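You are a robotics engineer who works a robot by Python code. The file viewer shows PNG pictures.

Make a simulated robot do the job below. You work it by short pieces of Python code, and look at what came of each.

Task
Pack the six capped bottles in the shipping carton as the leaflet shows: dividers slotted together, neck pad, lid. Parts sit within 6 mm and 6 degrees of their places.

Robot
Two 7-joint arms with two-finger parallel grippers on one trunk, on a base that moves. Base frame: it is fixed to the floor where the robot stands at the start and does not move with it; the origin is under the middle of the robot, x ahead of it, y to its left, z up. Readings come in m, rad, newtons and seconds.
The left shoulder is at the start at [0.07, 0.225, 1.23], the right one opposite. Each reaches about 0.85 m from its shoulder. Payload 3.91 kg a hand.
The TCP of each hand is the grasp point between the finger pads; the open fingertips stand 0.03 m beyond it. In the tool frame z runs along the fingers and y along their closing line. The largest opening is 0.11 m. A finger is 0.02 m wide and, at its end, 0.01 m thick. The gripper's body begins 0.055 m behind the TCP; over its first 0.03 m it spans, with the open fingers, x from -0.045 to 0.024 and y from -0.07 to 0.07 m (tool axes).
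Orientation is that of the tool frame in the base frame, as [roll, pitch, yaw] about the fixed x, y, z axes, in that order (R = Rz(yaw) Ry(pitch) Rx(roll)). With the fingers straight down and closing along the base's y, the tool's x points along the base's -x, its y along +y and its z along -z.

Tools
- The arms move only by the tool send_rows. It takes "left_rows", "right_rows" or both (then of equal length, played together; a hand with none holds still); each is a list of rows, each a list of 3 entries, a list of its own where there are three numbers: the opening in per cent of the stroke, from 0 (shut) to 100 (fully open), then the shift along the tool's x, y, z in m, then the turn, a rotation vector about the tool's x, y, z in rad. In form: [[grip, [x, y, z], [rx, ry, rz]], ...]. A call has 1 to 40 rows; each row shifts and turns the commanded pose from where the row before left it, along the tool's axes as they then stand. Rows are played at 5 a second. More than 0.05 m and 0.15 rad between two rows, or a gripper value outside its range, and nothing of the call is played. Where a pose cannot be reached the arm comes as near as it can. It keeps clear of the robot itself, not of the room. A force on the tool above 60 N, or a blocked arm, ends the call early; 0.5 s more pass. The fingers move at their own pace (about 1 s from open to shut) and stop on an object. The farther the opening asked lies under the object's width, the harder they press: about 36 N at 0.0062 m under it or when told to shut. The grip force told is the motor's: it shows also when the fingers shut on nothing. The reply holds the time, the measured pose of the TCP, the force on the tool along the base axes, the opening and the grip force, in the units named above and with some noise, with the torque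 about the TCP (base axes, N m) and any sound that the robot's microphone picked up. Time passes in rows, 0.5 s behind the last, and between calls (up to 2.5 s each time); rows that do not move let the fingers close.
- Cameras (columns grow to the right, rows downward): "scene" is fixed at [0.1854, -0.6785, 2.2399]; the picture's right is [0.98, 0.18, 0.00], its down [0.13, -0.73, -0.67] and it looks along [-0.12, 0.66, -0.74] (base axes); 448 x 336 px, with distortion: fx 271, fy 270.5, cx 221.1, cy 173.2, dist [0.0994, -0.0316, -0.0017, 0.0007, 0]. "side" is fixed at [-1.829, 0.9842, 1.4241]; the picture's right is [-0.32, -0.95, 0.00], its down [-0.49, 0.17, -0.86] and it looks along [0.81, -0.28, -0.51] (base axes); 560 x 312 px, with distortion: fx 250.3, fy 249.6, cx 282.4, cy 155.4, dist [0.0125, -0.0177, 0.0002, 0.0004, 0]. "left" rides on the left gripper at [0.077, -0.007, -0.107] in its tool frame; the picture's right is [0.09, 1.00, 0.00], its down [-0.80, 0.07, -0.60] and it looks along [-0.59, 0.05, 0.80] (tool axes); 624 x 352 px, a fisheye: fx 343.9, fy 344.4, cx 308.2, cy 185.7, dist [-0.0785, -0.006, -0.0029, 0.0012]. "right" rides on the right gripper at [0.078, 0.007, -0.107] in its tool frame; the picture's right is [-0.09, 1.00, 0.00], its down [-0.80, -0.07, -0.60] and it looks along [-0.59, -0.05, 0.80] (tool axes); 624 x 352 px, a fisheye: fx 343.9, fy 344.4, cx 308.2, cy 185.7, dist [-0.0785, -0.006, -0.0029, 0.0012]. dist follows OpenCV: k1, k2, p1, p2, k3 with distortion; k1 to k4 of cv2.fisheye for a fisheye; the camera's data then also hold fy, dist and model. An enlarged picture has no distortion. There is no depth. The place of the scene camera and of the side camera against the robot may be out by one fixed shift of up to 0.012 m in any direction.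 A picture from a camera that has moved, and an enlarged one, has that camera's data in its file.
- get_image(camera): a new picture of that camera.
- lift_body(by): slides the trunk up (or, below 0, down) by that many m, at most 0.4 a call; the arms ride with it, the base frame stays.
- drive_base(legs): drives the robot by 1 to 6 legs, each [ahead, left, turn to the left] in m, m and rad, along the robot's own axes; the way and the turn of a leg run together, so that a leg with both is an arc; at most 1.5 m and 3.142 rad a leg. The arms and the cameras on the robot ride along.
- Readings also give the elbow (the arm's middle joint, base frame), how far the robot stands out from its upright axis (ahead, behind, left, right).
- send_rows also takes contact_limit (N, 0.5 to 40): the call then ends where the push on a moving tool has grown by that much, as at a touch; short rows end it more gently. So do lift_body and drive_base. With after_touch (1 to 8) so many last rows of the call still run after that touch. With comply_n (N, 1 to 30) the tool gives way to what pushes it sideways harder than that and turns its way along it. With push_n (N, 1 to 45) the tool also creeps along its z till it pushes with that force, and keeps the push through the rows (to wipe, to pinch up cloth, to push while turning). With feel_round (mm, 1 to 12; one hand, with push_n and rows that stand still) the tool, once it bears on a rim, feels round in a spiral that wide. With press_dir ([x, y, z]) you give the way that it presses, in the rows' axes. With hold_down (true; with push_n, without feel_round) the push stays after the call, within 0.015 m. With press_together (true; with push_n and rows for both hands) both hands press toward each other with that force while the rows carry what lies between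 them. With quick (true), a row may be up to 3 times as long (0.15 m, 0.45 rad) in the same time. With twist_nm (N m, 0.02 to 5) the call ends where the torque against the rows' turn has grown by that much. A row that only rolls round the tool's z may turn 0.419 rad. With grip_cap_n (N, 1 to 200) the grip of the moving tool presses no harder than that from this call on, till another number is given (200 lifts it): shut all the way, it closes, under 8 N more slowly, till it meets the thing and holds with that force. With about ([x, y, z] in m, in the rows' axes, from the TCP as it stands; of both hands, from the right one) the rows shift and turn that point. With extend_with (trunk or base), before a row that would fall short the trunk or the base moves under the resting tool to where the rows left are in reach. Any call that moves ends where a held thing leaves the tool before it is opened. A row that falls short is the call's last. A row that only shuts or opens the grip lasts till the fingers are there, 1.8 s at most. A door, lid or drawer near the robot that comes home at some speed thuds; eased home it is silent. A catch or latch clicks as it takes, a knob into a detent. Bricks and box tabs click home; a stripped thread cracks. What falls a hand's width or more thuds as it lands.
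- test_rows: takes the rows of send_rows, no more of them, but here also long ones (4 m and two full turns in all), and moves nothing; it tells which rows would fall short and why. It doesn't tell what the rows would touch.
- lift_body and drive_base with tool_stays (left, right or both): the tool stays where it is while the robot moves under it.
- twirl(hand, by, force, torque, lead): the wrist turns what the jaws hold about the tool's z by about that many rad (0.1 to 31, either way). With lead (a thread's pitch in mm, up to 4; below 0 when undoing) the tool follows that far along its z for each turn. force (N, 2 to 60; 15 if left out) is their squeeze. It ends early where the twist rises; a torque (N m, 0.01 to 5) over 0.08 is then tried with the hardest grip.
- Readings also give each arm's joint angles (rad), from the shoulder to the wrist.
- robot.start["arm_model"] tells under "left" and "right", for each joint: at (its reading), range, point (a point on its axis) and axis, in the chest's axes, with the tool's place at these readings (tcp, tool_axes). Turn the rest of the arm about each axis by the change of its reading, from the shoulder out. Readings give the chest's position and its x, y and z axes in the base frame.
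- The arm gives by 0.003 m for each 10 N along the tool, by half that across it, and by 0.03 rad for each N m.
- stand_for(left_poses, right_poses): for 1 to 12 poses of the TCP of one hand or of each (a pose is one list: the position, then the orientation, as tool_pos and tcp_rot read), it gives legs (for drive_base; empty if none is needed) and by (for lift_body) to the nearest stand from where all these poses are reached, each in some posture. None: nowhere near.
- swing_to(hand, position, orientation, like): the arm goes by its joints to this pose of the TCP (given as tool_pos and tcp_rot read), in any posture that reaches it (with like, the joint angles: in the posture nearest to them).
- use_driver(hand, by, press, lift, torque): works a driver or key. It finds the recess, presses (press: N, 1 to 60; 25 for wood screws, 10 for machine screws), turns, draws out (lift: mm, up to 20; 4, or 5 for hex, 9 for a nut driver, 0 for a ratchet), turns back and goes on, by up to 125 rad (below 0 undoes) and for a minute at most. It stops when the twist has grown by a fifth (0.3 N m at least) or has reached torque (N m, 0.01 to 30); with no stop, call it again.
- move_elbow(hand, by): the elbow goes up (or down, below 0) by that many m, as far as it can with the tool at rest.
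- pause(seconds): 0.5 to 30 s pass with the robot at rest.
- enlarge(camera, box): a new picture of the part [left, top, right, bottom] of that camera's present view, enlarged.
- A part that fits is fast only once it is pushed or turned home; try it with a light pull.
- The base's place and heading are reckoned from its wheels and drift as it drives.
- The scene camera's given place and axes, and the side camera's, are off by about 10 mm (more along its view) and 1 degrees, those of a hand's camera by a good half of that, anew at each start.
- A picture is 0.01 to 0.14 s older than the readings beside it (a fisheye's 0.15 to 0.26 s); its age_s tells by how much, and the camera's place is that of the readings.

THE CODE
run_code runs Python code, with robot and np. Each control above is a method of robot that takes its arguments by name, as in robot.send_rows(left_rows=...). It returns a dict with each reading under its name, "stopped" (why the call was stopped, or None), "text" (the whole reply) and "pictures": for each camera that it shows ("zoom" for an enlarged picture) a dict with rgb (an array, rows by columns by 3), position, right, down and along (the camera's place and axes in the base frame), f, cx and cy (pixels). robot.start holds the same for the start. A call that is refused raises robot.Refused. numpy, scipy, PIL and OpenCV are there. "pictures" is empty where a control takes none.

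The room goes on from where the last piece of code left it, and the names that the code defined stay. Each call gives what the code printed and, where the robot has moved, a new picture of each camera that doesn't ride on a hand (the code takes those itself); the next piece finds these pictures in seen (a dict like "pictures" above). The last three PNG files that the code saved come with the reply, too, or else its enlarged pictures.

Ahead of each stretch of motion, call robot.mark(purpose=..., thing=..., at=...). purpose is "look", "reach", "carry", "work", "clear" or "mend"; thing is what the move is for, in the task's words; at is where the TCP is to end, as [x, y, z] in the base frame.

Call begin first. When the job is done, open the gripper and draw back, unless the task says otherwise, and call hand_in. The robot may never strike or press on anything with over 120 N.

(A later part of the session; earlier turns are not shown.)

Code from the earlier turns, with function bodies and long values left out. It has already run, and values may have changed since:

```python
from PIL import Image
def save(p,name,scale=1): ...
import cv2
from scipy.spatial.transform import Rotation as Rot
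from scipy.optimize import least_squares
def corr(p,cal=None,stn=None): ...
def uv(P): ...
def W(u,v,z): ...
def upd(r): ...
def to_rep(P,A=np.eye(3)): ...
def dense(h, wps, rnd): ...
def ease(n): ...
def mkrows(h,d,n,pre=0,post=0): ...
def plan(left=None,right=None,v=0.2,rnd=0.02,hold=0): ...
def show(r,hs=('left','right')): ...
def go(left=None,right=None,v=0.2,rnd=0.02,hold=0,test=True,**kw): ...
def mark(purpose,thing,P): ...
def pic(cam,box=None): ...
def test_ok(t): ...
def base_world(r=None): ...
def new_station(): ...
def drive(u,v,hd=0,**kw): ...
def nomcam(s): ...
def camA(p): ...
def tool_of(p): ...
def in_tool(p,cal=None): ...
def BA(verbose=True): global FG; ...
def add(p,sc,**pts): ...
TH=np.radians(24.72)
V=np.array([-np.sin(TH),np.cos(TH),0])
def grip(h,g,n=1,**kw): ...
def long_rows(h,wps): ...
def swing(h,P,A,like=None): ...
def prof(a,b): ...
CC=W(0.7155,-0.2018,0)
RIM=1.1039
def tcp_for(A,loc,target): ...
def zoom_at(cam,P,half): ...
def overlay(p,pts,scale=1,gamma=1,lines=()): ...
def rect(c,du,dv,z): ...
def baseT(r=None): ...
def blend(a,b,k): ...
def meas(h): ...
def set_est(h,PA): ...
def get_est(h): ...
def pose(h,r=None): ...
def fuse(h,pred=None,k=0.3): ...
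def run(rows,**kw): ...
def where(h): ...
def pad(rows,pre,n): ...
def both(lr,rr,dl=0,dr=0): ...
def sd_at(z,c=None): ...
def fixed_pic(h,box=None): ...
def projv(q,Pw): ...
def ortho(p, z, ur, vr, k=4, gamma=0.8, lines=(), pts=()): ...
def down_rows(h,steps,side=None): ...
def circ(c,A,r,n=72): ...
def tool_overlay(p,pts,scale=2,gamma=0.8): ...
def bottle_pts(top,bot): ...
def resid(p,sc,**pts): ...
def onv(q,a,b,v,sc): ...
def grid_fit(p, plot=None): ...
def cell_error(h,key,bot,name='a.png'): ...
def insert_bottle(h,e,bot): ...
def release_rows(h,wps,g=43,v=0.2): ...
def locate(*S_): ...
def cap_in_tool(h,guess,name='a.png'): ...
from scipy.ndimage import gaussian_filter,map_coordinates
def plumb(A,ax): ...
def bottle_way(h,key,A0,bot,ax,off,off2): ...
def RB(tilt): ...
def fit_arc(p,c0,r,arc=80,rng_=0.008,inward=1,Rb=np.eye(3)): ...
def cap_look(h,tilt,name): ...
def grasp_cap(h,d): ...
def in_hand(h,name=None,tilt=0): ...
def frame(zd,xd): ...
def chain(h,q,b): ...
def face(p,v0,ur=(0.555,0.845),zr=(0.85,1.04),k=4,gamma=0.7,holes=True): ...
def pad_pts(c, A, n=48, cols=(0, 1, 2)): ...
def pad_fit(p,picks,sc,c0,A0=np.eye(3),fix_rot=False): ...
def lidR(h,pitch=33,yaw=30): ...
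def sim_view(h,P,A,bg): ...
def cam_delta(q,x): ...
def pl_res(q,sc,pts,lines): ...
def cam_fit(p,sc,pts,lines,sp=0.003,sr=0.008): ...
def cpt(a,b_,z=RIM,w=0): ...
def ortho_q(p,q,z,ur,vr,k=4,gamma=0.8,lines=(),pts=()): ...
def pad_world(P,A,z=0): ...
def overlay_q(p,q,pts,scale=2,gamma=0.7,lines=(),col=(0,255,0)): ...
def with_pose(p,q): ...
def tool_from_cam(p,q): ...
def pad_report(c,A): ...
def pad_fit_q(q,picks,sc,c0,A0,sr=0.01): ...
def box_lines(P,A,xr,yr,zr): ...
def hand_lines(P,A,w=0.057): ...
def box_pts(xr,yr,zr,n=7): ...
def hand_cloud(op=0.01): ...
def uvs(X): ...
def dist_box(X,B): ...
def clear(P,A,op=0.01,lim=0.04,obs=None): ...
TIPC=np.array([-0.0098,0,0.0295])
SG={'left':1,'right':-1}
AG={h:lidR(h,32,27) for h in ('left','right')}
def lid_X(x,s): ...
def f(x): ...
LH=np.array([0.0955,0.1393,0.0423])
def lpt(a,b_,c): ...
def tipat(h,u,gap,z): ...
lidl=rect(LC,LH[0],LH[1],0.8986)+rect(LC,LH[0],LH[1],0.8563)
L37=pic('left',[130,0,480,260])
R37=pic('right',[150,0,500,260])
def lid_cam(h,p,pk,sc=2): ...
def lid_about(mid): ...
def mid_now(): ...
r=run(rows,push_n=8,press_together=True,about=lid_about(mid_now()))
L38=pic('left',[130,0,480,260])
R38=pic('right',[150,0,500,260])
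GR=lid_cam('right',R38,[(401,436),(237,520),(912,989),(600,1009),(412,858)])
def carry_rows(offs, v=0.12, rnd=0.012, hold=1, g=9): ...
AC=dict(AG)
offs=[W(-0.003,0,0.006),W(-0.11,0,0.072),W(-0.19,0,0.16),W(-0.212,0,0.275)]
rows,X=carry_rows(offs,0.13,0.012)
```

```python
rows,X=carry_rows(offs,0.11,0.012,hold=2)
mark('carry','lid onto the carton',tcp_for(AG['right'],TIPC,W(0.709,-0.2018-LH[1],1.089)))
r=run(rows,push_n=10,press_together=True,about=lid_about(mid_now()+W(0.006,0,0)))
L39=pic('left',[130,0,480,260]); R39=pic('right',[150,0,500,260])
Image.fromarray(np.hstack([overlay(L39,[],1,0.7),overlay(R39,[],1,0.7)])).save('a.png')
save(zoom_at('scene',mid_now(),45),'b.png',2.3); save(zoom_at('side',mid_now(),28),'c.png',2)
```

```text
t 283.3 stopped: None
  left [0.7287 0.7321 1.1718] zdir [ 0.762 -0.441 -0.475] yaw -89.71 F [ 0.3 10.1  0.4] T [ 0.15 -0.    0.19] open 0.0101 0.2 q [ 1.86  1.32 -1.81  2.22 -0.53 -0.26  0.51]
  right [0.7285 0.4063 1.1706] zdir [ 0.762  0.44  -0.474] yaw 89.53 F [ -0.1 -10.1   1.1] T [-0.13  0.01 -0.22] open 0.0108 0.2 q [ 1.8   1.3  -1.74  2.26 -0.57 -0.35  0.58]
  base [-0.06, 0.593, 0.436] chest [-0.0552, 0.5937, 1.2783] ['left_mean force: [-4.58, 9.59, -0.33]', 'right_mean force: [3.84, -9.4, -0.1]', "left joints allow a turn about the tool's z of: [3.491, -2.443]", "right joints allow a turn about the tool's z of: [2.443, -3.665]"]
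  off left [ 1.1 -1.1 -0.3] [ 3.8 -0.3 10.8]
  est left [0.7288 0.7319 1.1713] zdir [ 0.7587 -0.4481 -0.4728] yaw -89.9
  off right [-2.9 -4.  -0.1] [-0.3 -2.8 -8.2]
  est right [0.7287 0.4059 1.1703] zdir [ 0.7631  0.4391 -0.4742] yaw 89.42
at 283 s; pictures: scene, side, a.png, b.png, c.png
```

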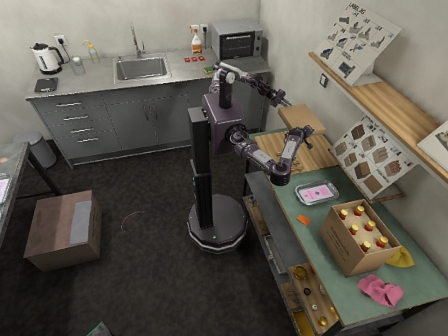

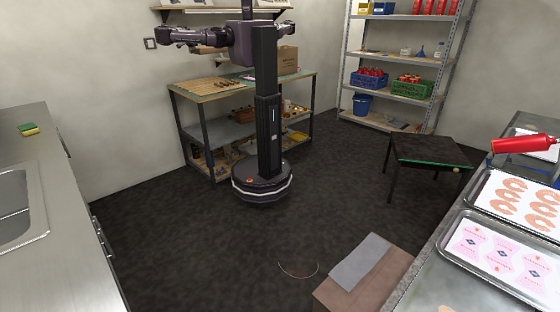

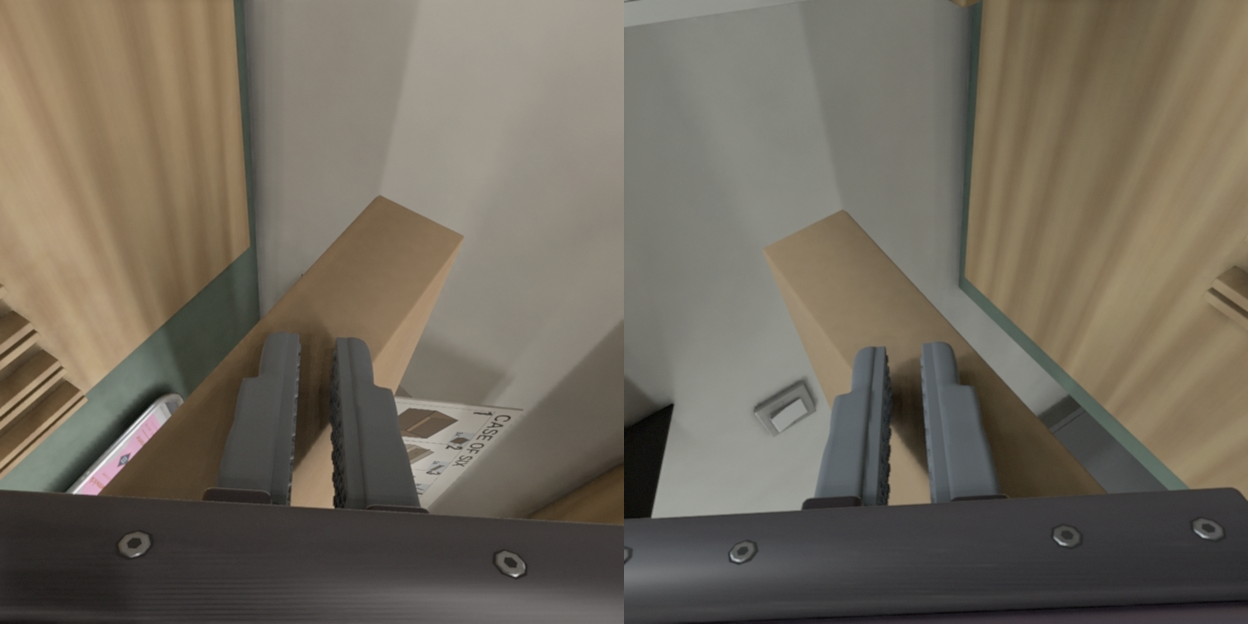

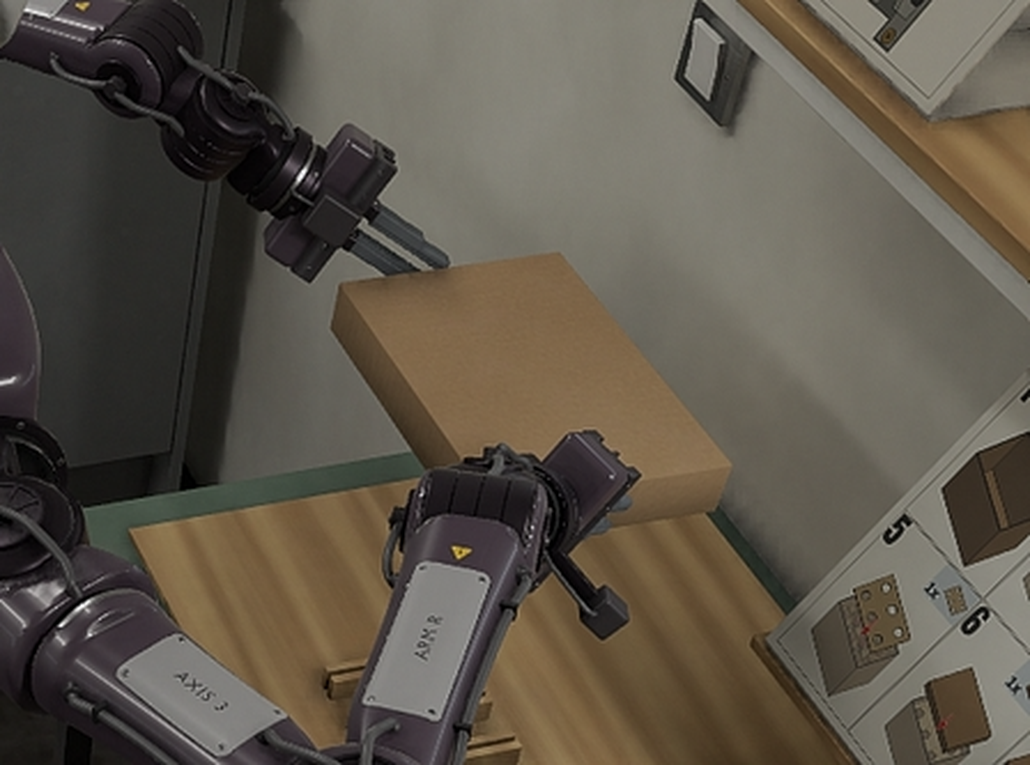

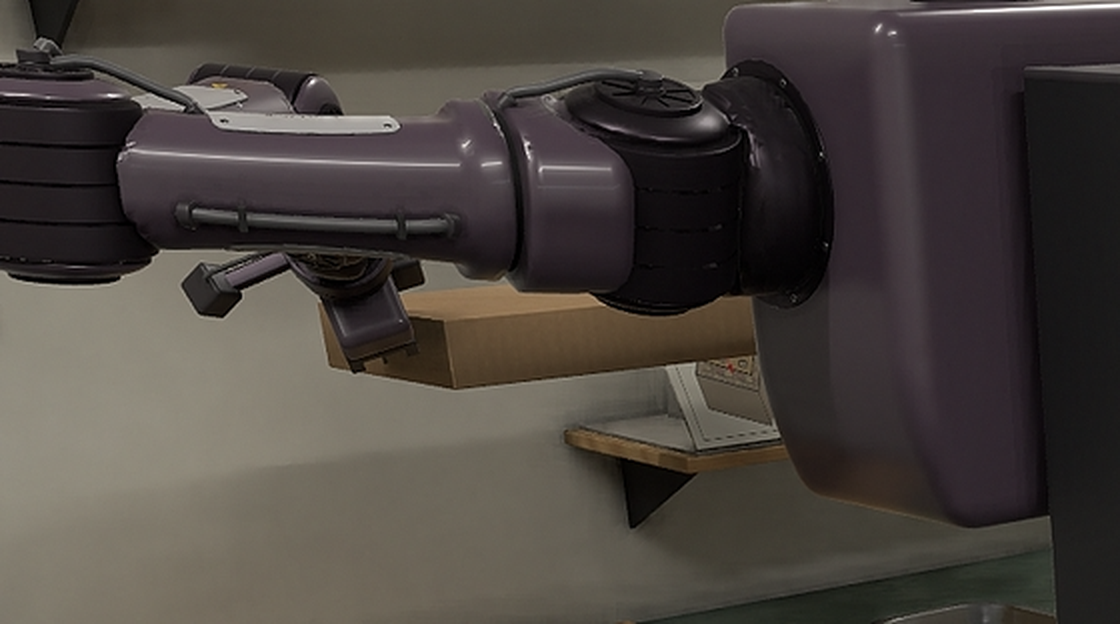

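```python
L40=pic('left',[130,0,480,260]); R40=pic('right',[150,0,500,260]); S40=zoom_at('scene',mid_now(),45)
save(L40,'a.png',2); save(R40,'b.png',2); save(S40,'c.png',2.5)
print(np.abs(L40['rgb'].astype(float)-L39['rgb']).mean())
```

```text
2.4213408119658117
at 283 s; pictures: a.png, b.png, c.png
```

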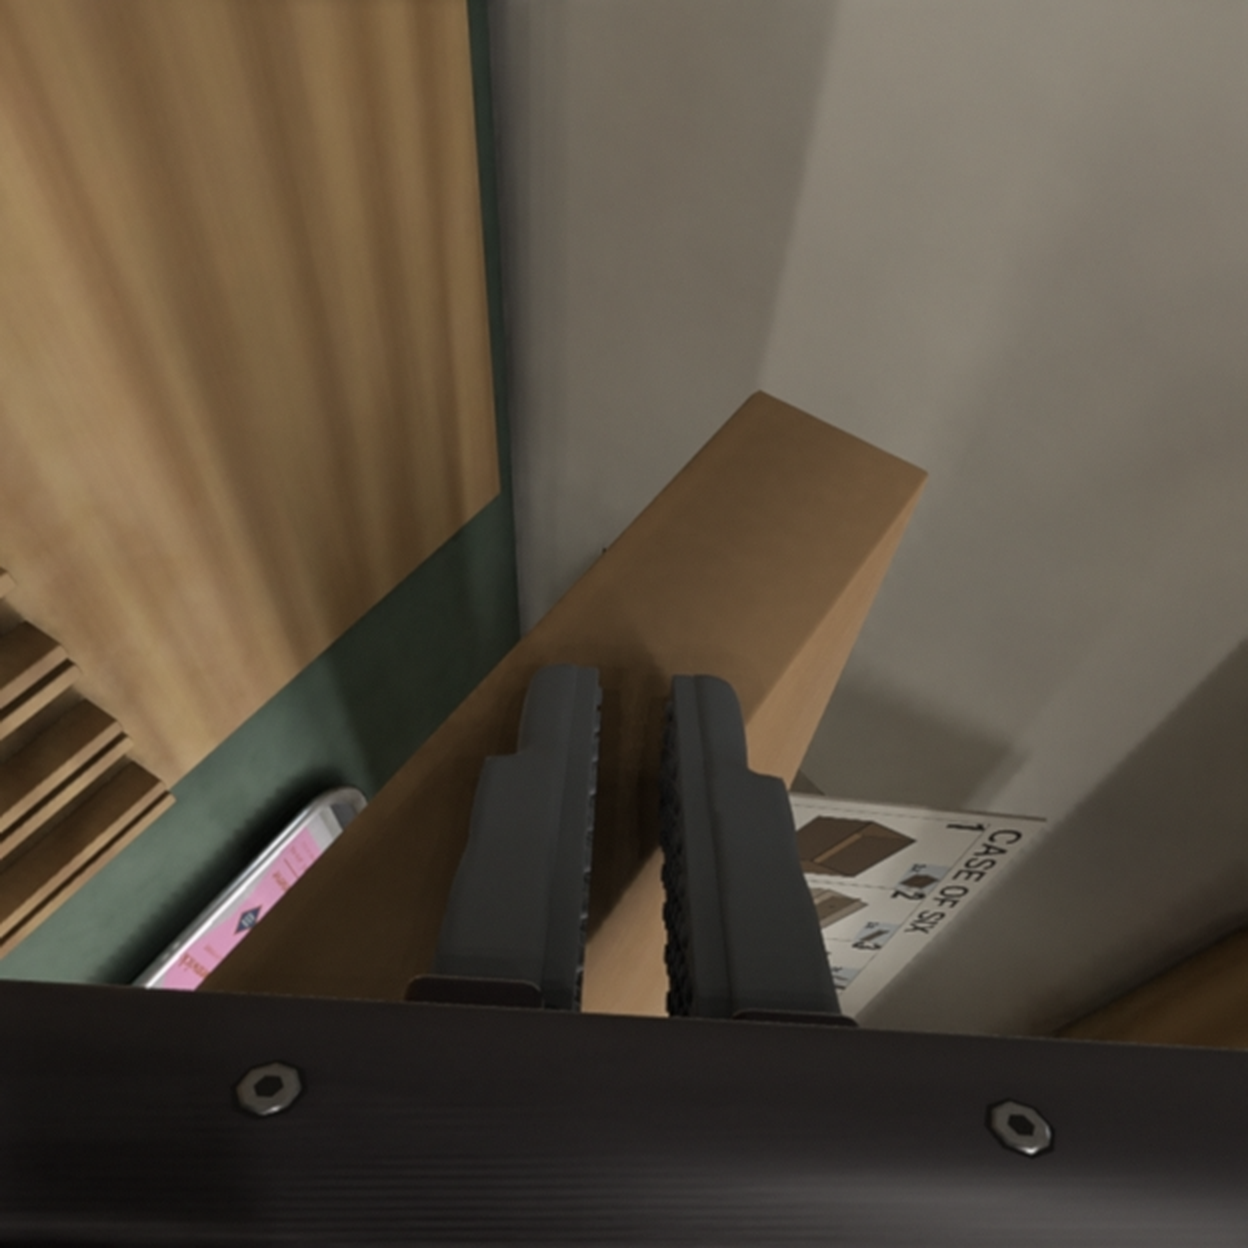

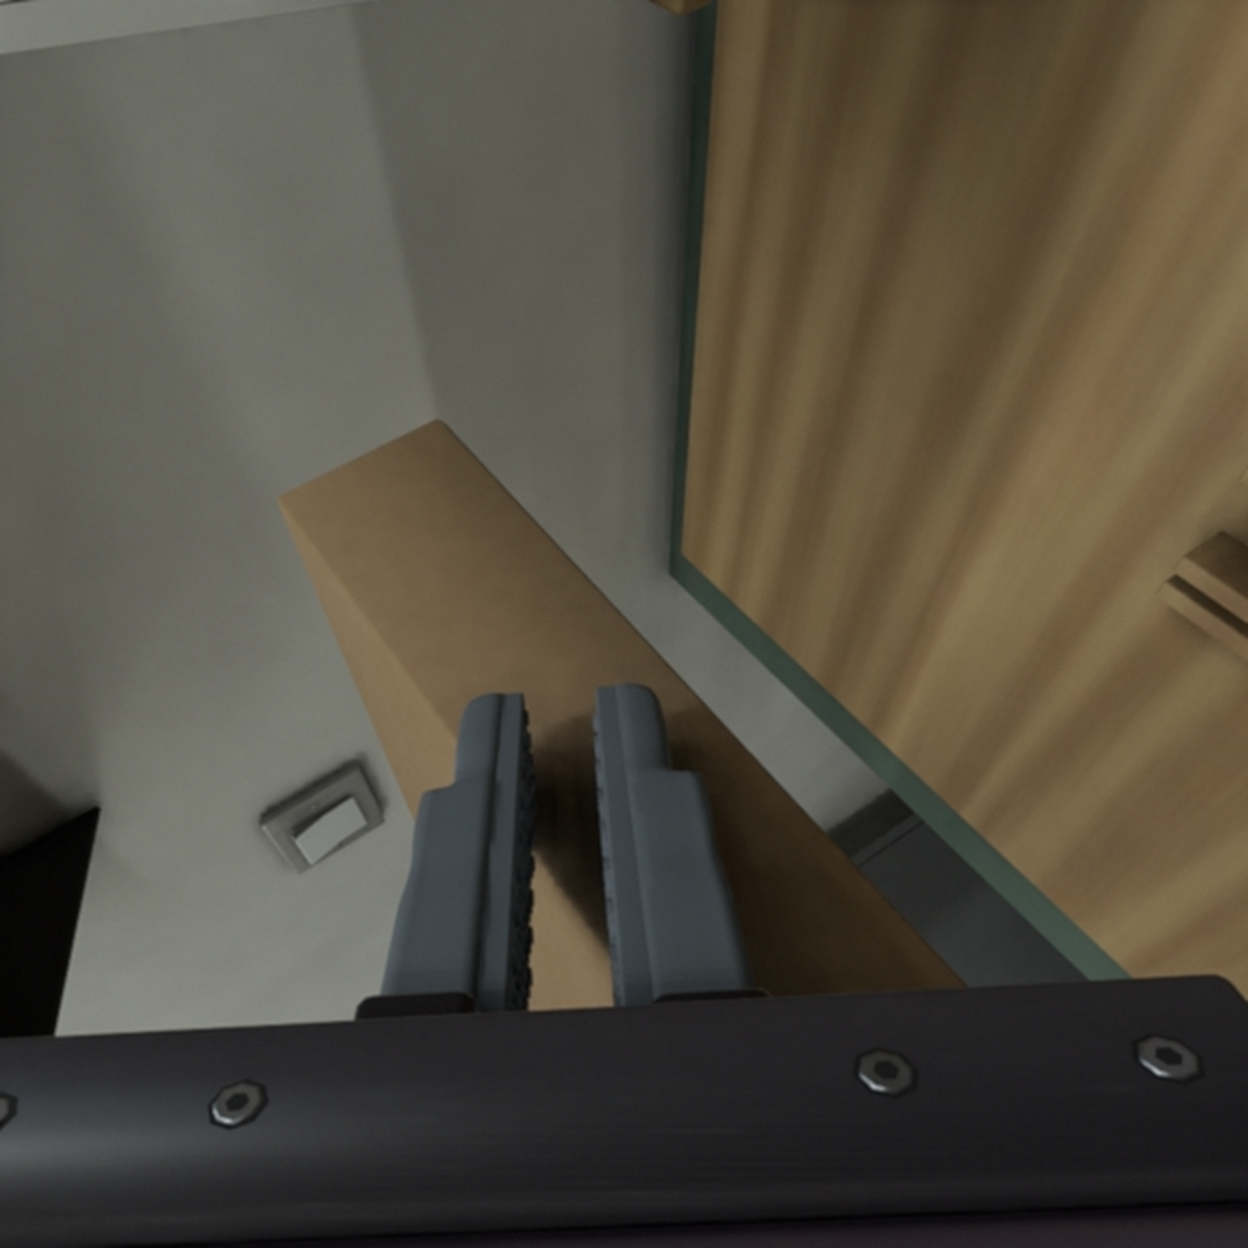

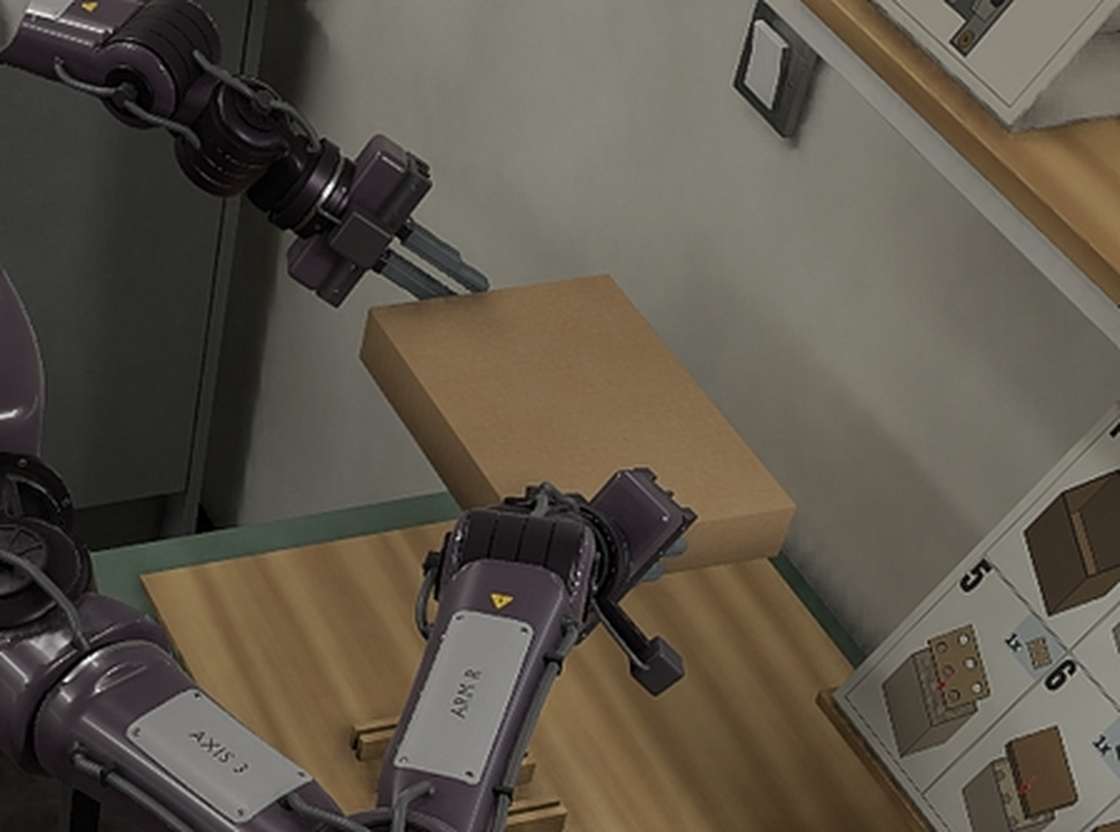

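```python
def lid_pt(c,Rm,a,b_,t): return c+Rm@W(a*LH[0],b_*LH[1],t*LH[2])    # c: middle of the lid's open side
def lid_obs(h,c,Rm,pk):
    s=SG[h]; L=lambda *a:lid_pt(c,Rm,*a)
    return [(L(1,s,0),pk['bot']),(L(1,s,1),pk['top'])],[((L(1,s,0),L(-1,s,0)),a) for a in pk['eb']]+[((L(1,s,1),L(-1,s,1)),a) for a in pk['et']]+[((L(1,1,1),L(1,-1,1)),a) for a in pk['ek']]
def lid_fit(obs,c0,extra=None):
    def f(x):
        c=c0+x[:3]; Rm=Rot.from_rotvec(x[3:6]).as_matrix(); out=[]
        for i,(h,p,pk) in enumerate(obs):
            dx=x[6+6*i:12+6*i]; out+=list(pl_res(cam_delta(corr(p),dx),2,*lid_obs(h,c,Rm,pk))/0.3)+list(dx[:3]/0.0015)+list(dx[3:]/0.004)
        if extra: out+=list(extra(c,Rm))
        return np.array(out)
    s=least_squares(f,np.zeros(6+6*len(obs)),x_scale=0.001); x=s.x; c=c0+x[:3]; Rm=Rot.from_rotvec(x[3:6]).as_matrix()
    print('lid centre',uv(c),'turn about u,v,z (deg)',np.degrees(uv(x[3:6])).round(2),'rms',np.sqrt((s.fun**2).mean()).round(2))
    for i,(h,p,pk) in enumerate(obs):
        P,A=tool_from_cam(p,cam_delta(corr(p),x[6+6*i:12+6*i])); print('  ',h,'tip on lid',uv(Rm.T@(P+A@TIPC-c)),'y',uv(Rm.T@A[:,1]))
    return c,Rm
pl={'bot':(759,390),'top':(928,473),'eb':[(197,990),(524,635)],'et':[(750,726),(590,936)],'ek':[(791,789)]}
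pr={'bot':(439,419),'top':(279,498),'eb':[(966,987),(830,838)],'et':[(456,737),(607,945)],'ek':[(415,820)]}
c_l,R_l=lid_fit([('left',L40,pl),('right',R40,pr)],mid_now()-W(0,0,0.025))
def lid_lines(c,Rm): 
    K=[(-1,-1),(-1,1),(1,1),(1,-1)]; return [(lid_pt(c,Rm,*K[i],t),lid_pt(c,Rm,*K[(i+1)%4],t)) for i in range(4) for t in (0,1)]
Image.fromarray(overlay(S40,[],2.5,0.7,lid_lines(c_l,R_l))).save('a.png')
print('before:'); _=lid_fit([('left',L38,{'bot':(794,406),'top':(964,491),'eb':[(245,991)],'et':[(590,1013)],'ek':[(798,826)]}),('right',R38,{'bot':(401,436),'top':(237,520),'eb':[(912,989)],'et':[(600,1009)],'ek':[(412,858)]})],W(0.967,0.5675,0.856))
```

```text
lid centre [0.7531 0.5692 1.1273] turn about u,v,z (deg) [0.22 1.   0.04] rms 0.71
   left tip on lid [-0.0039  0.138   0.0303] y [0.5136 0.0026 0.858 ]
   right tip on lid [-0.0068 -0.1404  0.031 ] y [-0.5147 -0.0006 -0.8574]
before:
lid centre [0.9676 0.5692 0.8607] turn about u,v,z (deg) [-0.15  0.11 -0.22] rms 0.75
   left tip on lid [-0.0062  0.1394  0.0238] y [0.5261 0.005  0.8504]
   right tip on lid [-0.006  -0.1408  0.0229] y [-0.533   0.0084 -0.846 ]
at 283 s; pictures: a.png
```

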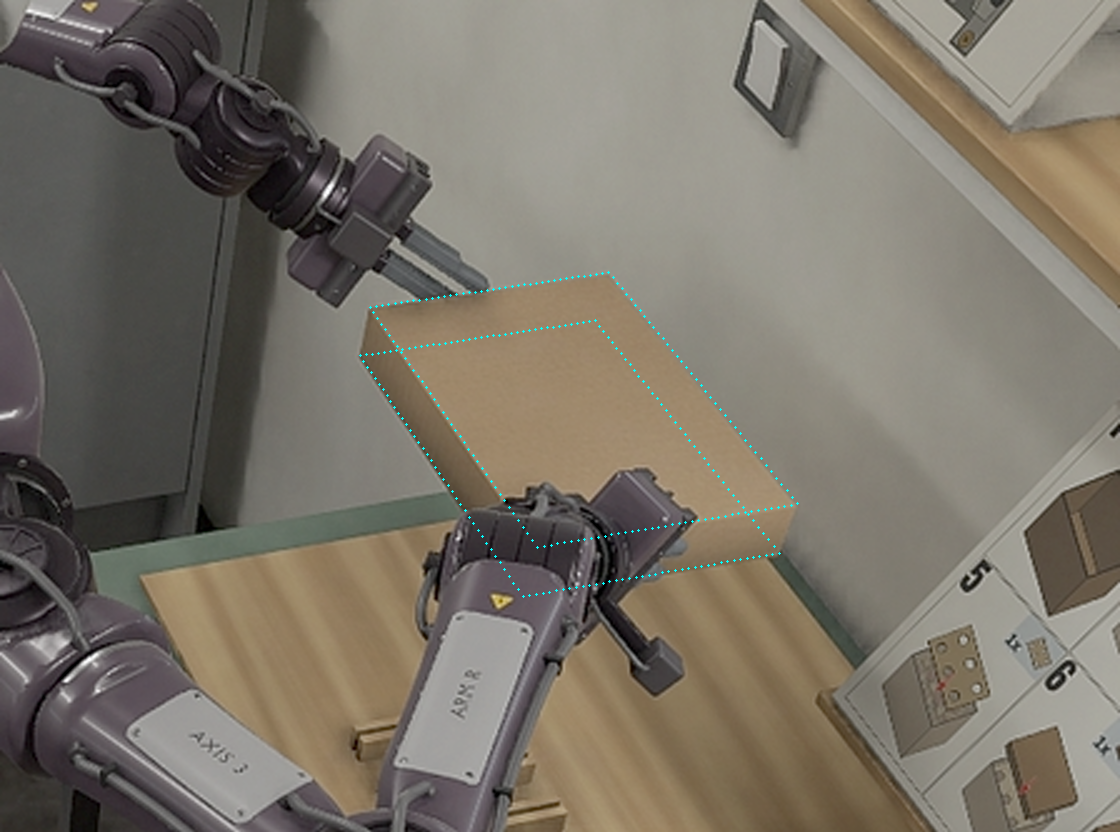

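```python
Lb0=pic('left',[320,70,420,140]); Rb0=pic('right',[210,80,310,150])
r=upd(robot.pause(seconds=0.8)); show(r)
Lb1=pic('left',[320,70,420,140]); Rb1=pic('right',[210,80,310,150])
def shift(a,b_):
    f=lambda p:(lambda im:((im[...,0]-im[...,2])/(im.sum(2)+20)).astype('float32'))(gaussian_filter(p['rgb'].astype(float),(1.5,1.5,0)))
    M=np.eye(2,3,dtype='float32'); _,M=cv2.findTransformECC(f(a),f(b_),M,cv2.MOTION_TRANSLATION); return M[:,2]/a['f']*0.23*1000
print('shift mm',shift(Lb0,Lb1),shift(Rb0,Rb1))
Image.fromarray(np.vstack([np.hstack([Lb0['rgb'],Rb0['rgb']]),np.hstack([Lb1['rgb'],Rb1['rgb']])]).astype('uint8')).save('a.png')
```

```text
t 284.1 stopped: None
  left [0.7286 0.7319 1.1719] zdir [ 0.762 -0.442 -0.473] yaw -89.67 F [-0.2  9.9 -0.7] T [0.14 0.02 0.22] open 0.0101 0.0 q [ 1.86  1.32 -1.81  2.22 -0.53 -0.26  0.51]
  right [0.7293 0.4072 1.1723] zdir [ 0.762  0.44  -0.474] yaw 89.53 F [ 0.2 -9.6 -0.1] T [-0.13 -0.02 -0.18] open 0.0106 0.0 q [ 1.8   1.3  -1.74  2.25 -0.57 -0.35  0.58]
  base [-0.06, 0.593, 0.436] chest [-0.0552, 0.5937, 1.2783] ['left_mean force: [-3.87, 9.02, -0.23]', 'right_mean force: [4.18, -9.26, -0.35]']
shift mm [-0.0187 -0.0702] [ 0.0983 -0.1128]
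at 284 s; pictures: scene, side, a.png
```

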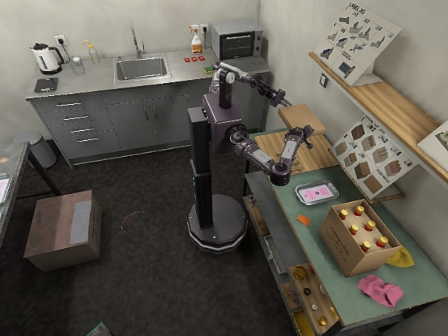

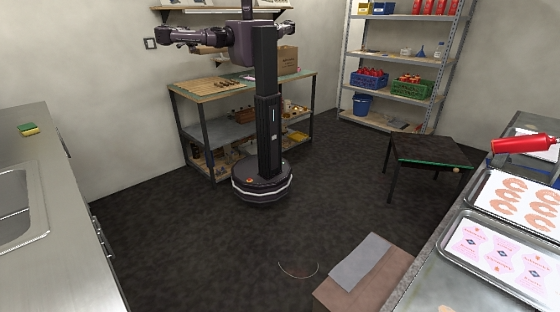

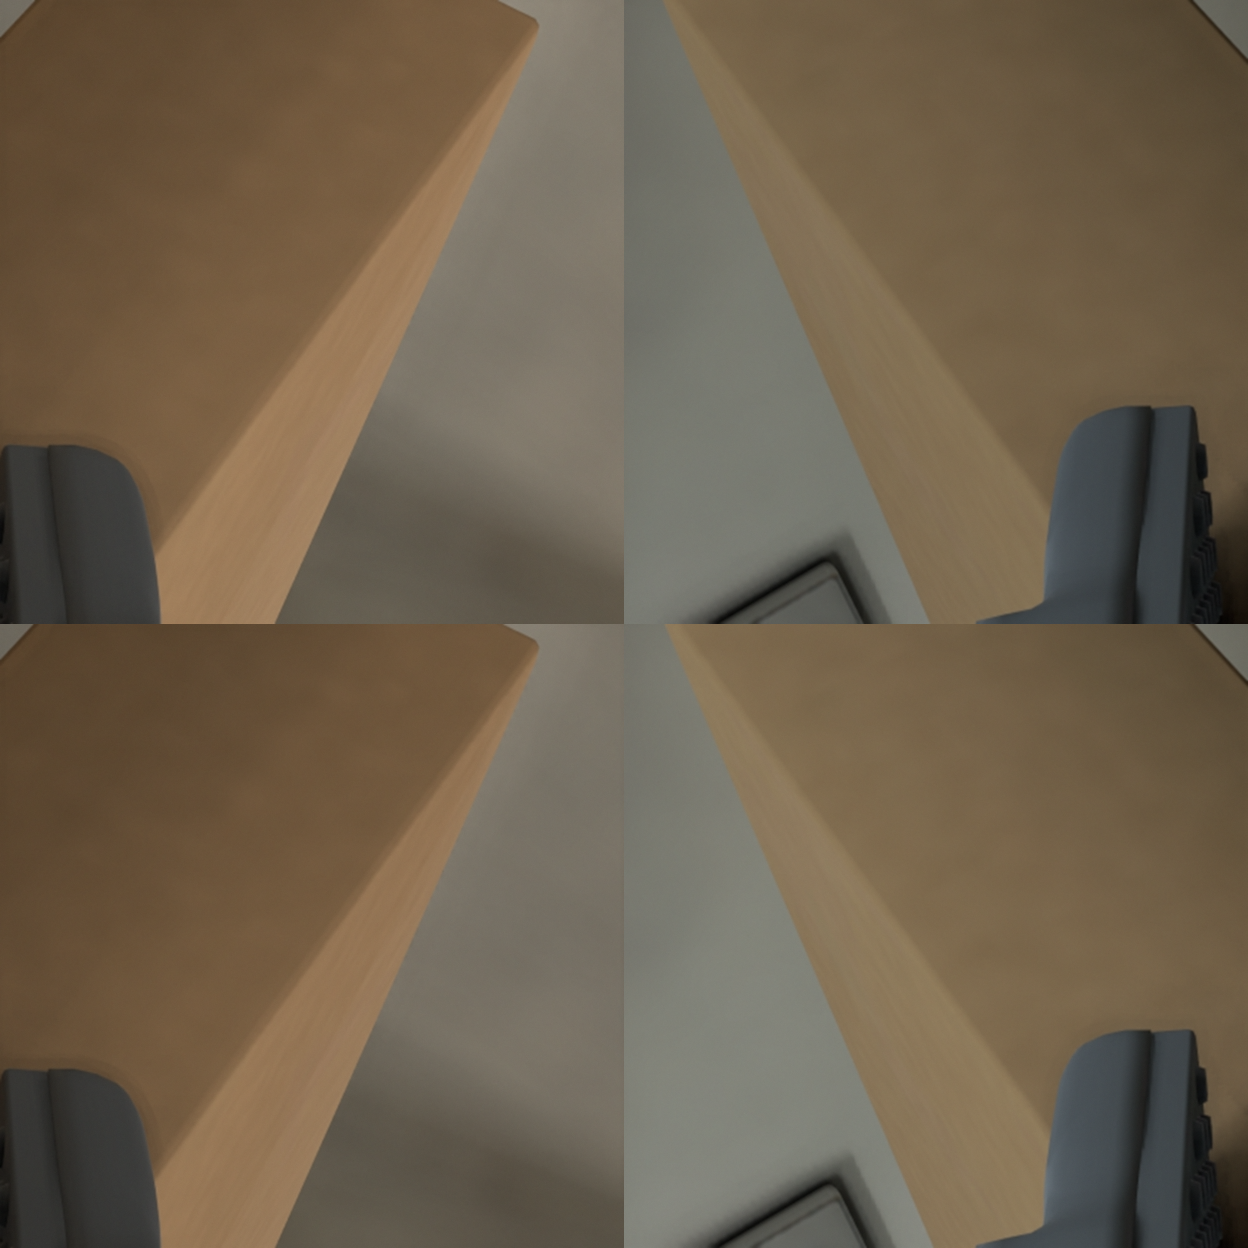

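```python
Pb,hb=base_world(); b0=uv(Pb); hd=np.degrees(hb-TH); print(b0,hd)
hb0=hb
r=drive(b0[0]+0.7155-0.7531,b0[1]-0.2018-0.5692+0.003,hd)
for h in ('left','right'): set_est(h,meas(h)); fuse(h,None,0.33); where(h)
L41=pic('left',[130,0,480,260]); R41=pic('right',[150,0,500,260]); S41=zoom_at('scene',W(0.7155,-0.2,1.12),45)
cl_=rect(CC,0.0895,0.1335,RIM)+[(cpt(a,b_),cpt(a,b_,0.848)) for a in (-1,1) for b_ in (-1,1)]
Image.fromarray(overlay(L41,[],2,0.7,cl_)).save('a.png'); Image.fromarray(overlay(R41,[],2,0.7,cl_)).save('b.png'); Image.fromarray(overlay(S41,[],2.5,0.7,cl_)).save('c.png')
```

```text
[0.1853 0.5534 0.    ] 1.324889916128736
t 306.6 stopped: None
  left [ 0.6904 -0.056   1.1719] zdir [ 0.762 -0.44  -0.476] yaw -89.79 F [-0.3  9.9  0.9] T [0.09 0.03 0.21] open 0.0101 0.0 q [ 1.87  1.32 -1.81  2.22 -0.53 -0.26  0.51]
  right [ 0.6909 -0.3805  1.1703] zdir [ 0.761  0.442 -0.474] yaw 89.64 F [  0.2 -10.6  -1.4] T [-0.14  0.01 -0.18] open 0.0108 0.0 q [ 1.8   1.29 -1.74  2.25 -0.57 -0.35  0.58]
  base [0.2236, -0.1458, 0.436] chest [0.2262, -0.1423, 1.2772] []
  base uv [ 0.1487 -0.2371  0.    ] 1.324889916128736
  est left [ 0.6903 -0.0566  1.1708] zdir [ 0.7621 -0.4408 -0.4742] yaw -89.76
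  est right [ 0.6906 -0.3806  1.1699] zdir [ 0.7613  0.4416 -0.4748] yaw 89.6
at 307 s; pictures: scene, side, a.png, b.png, c.png
```

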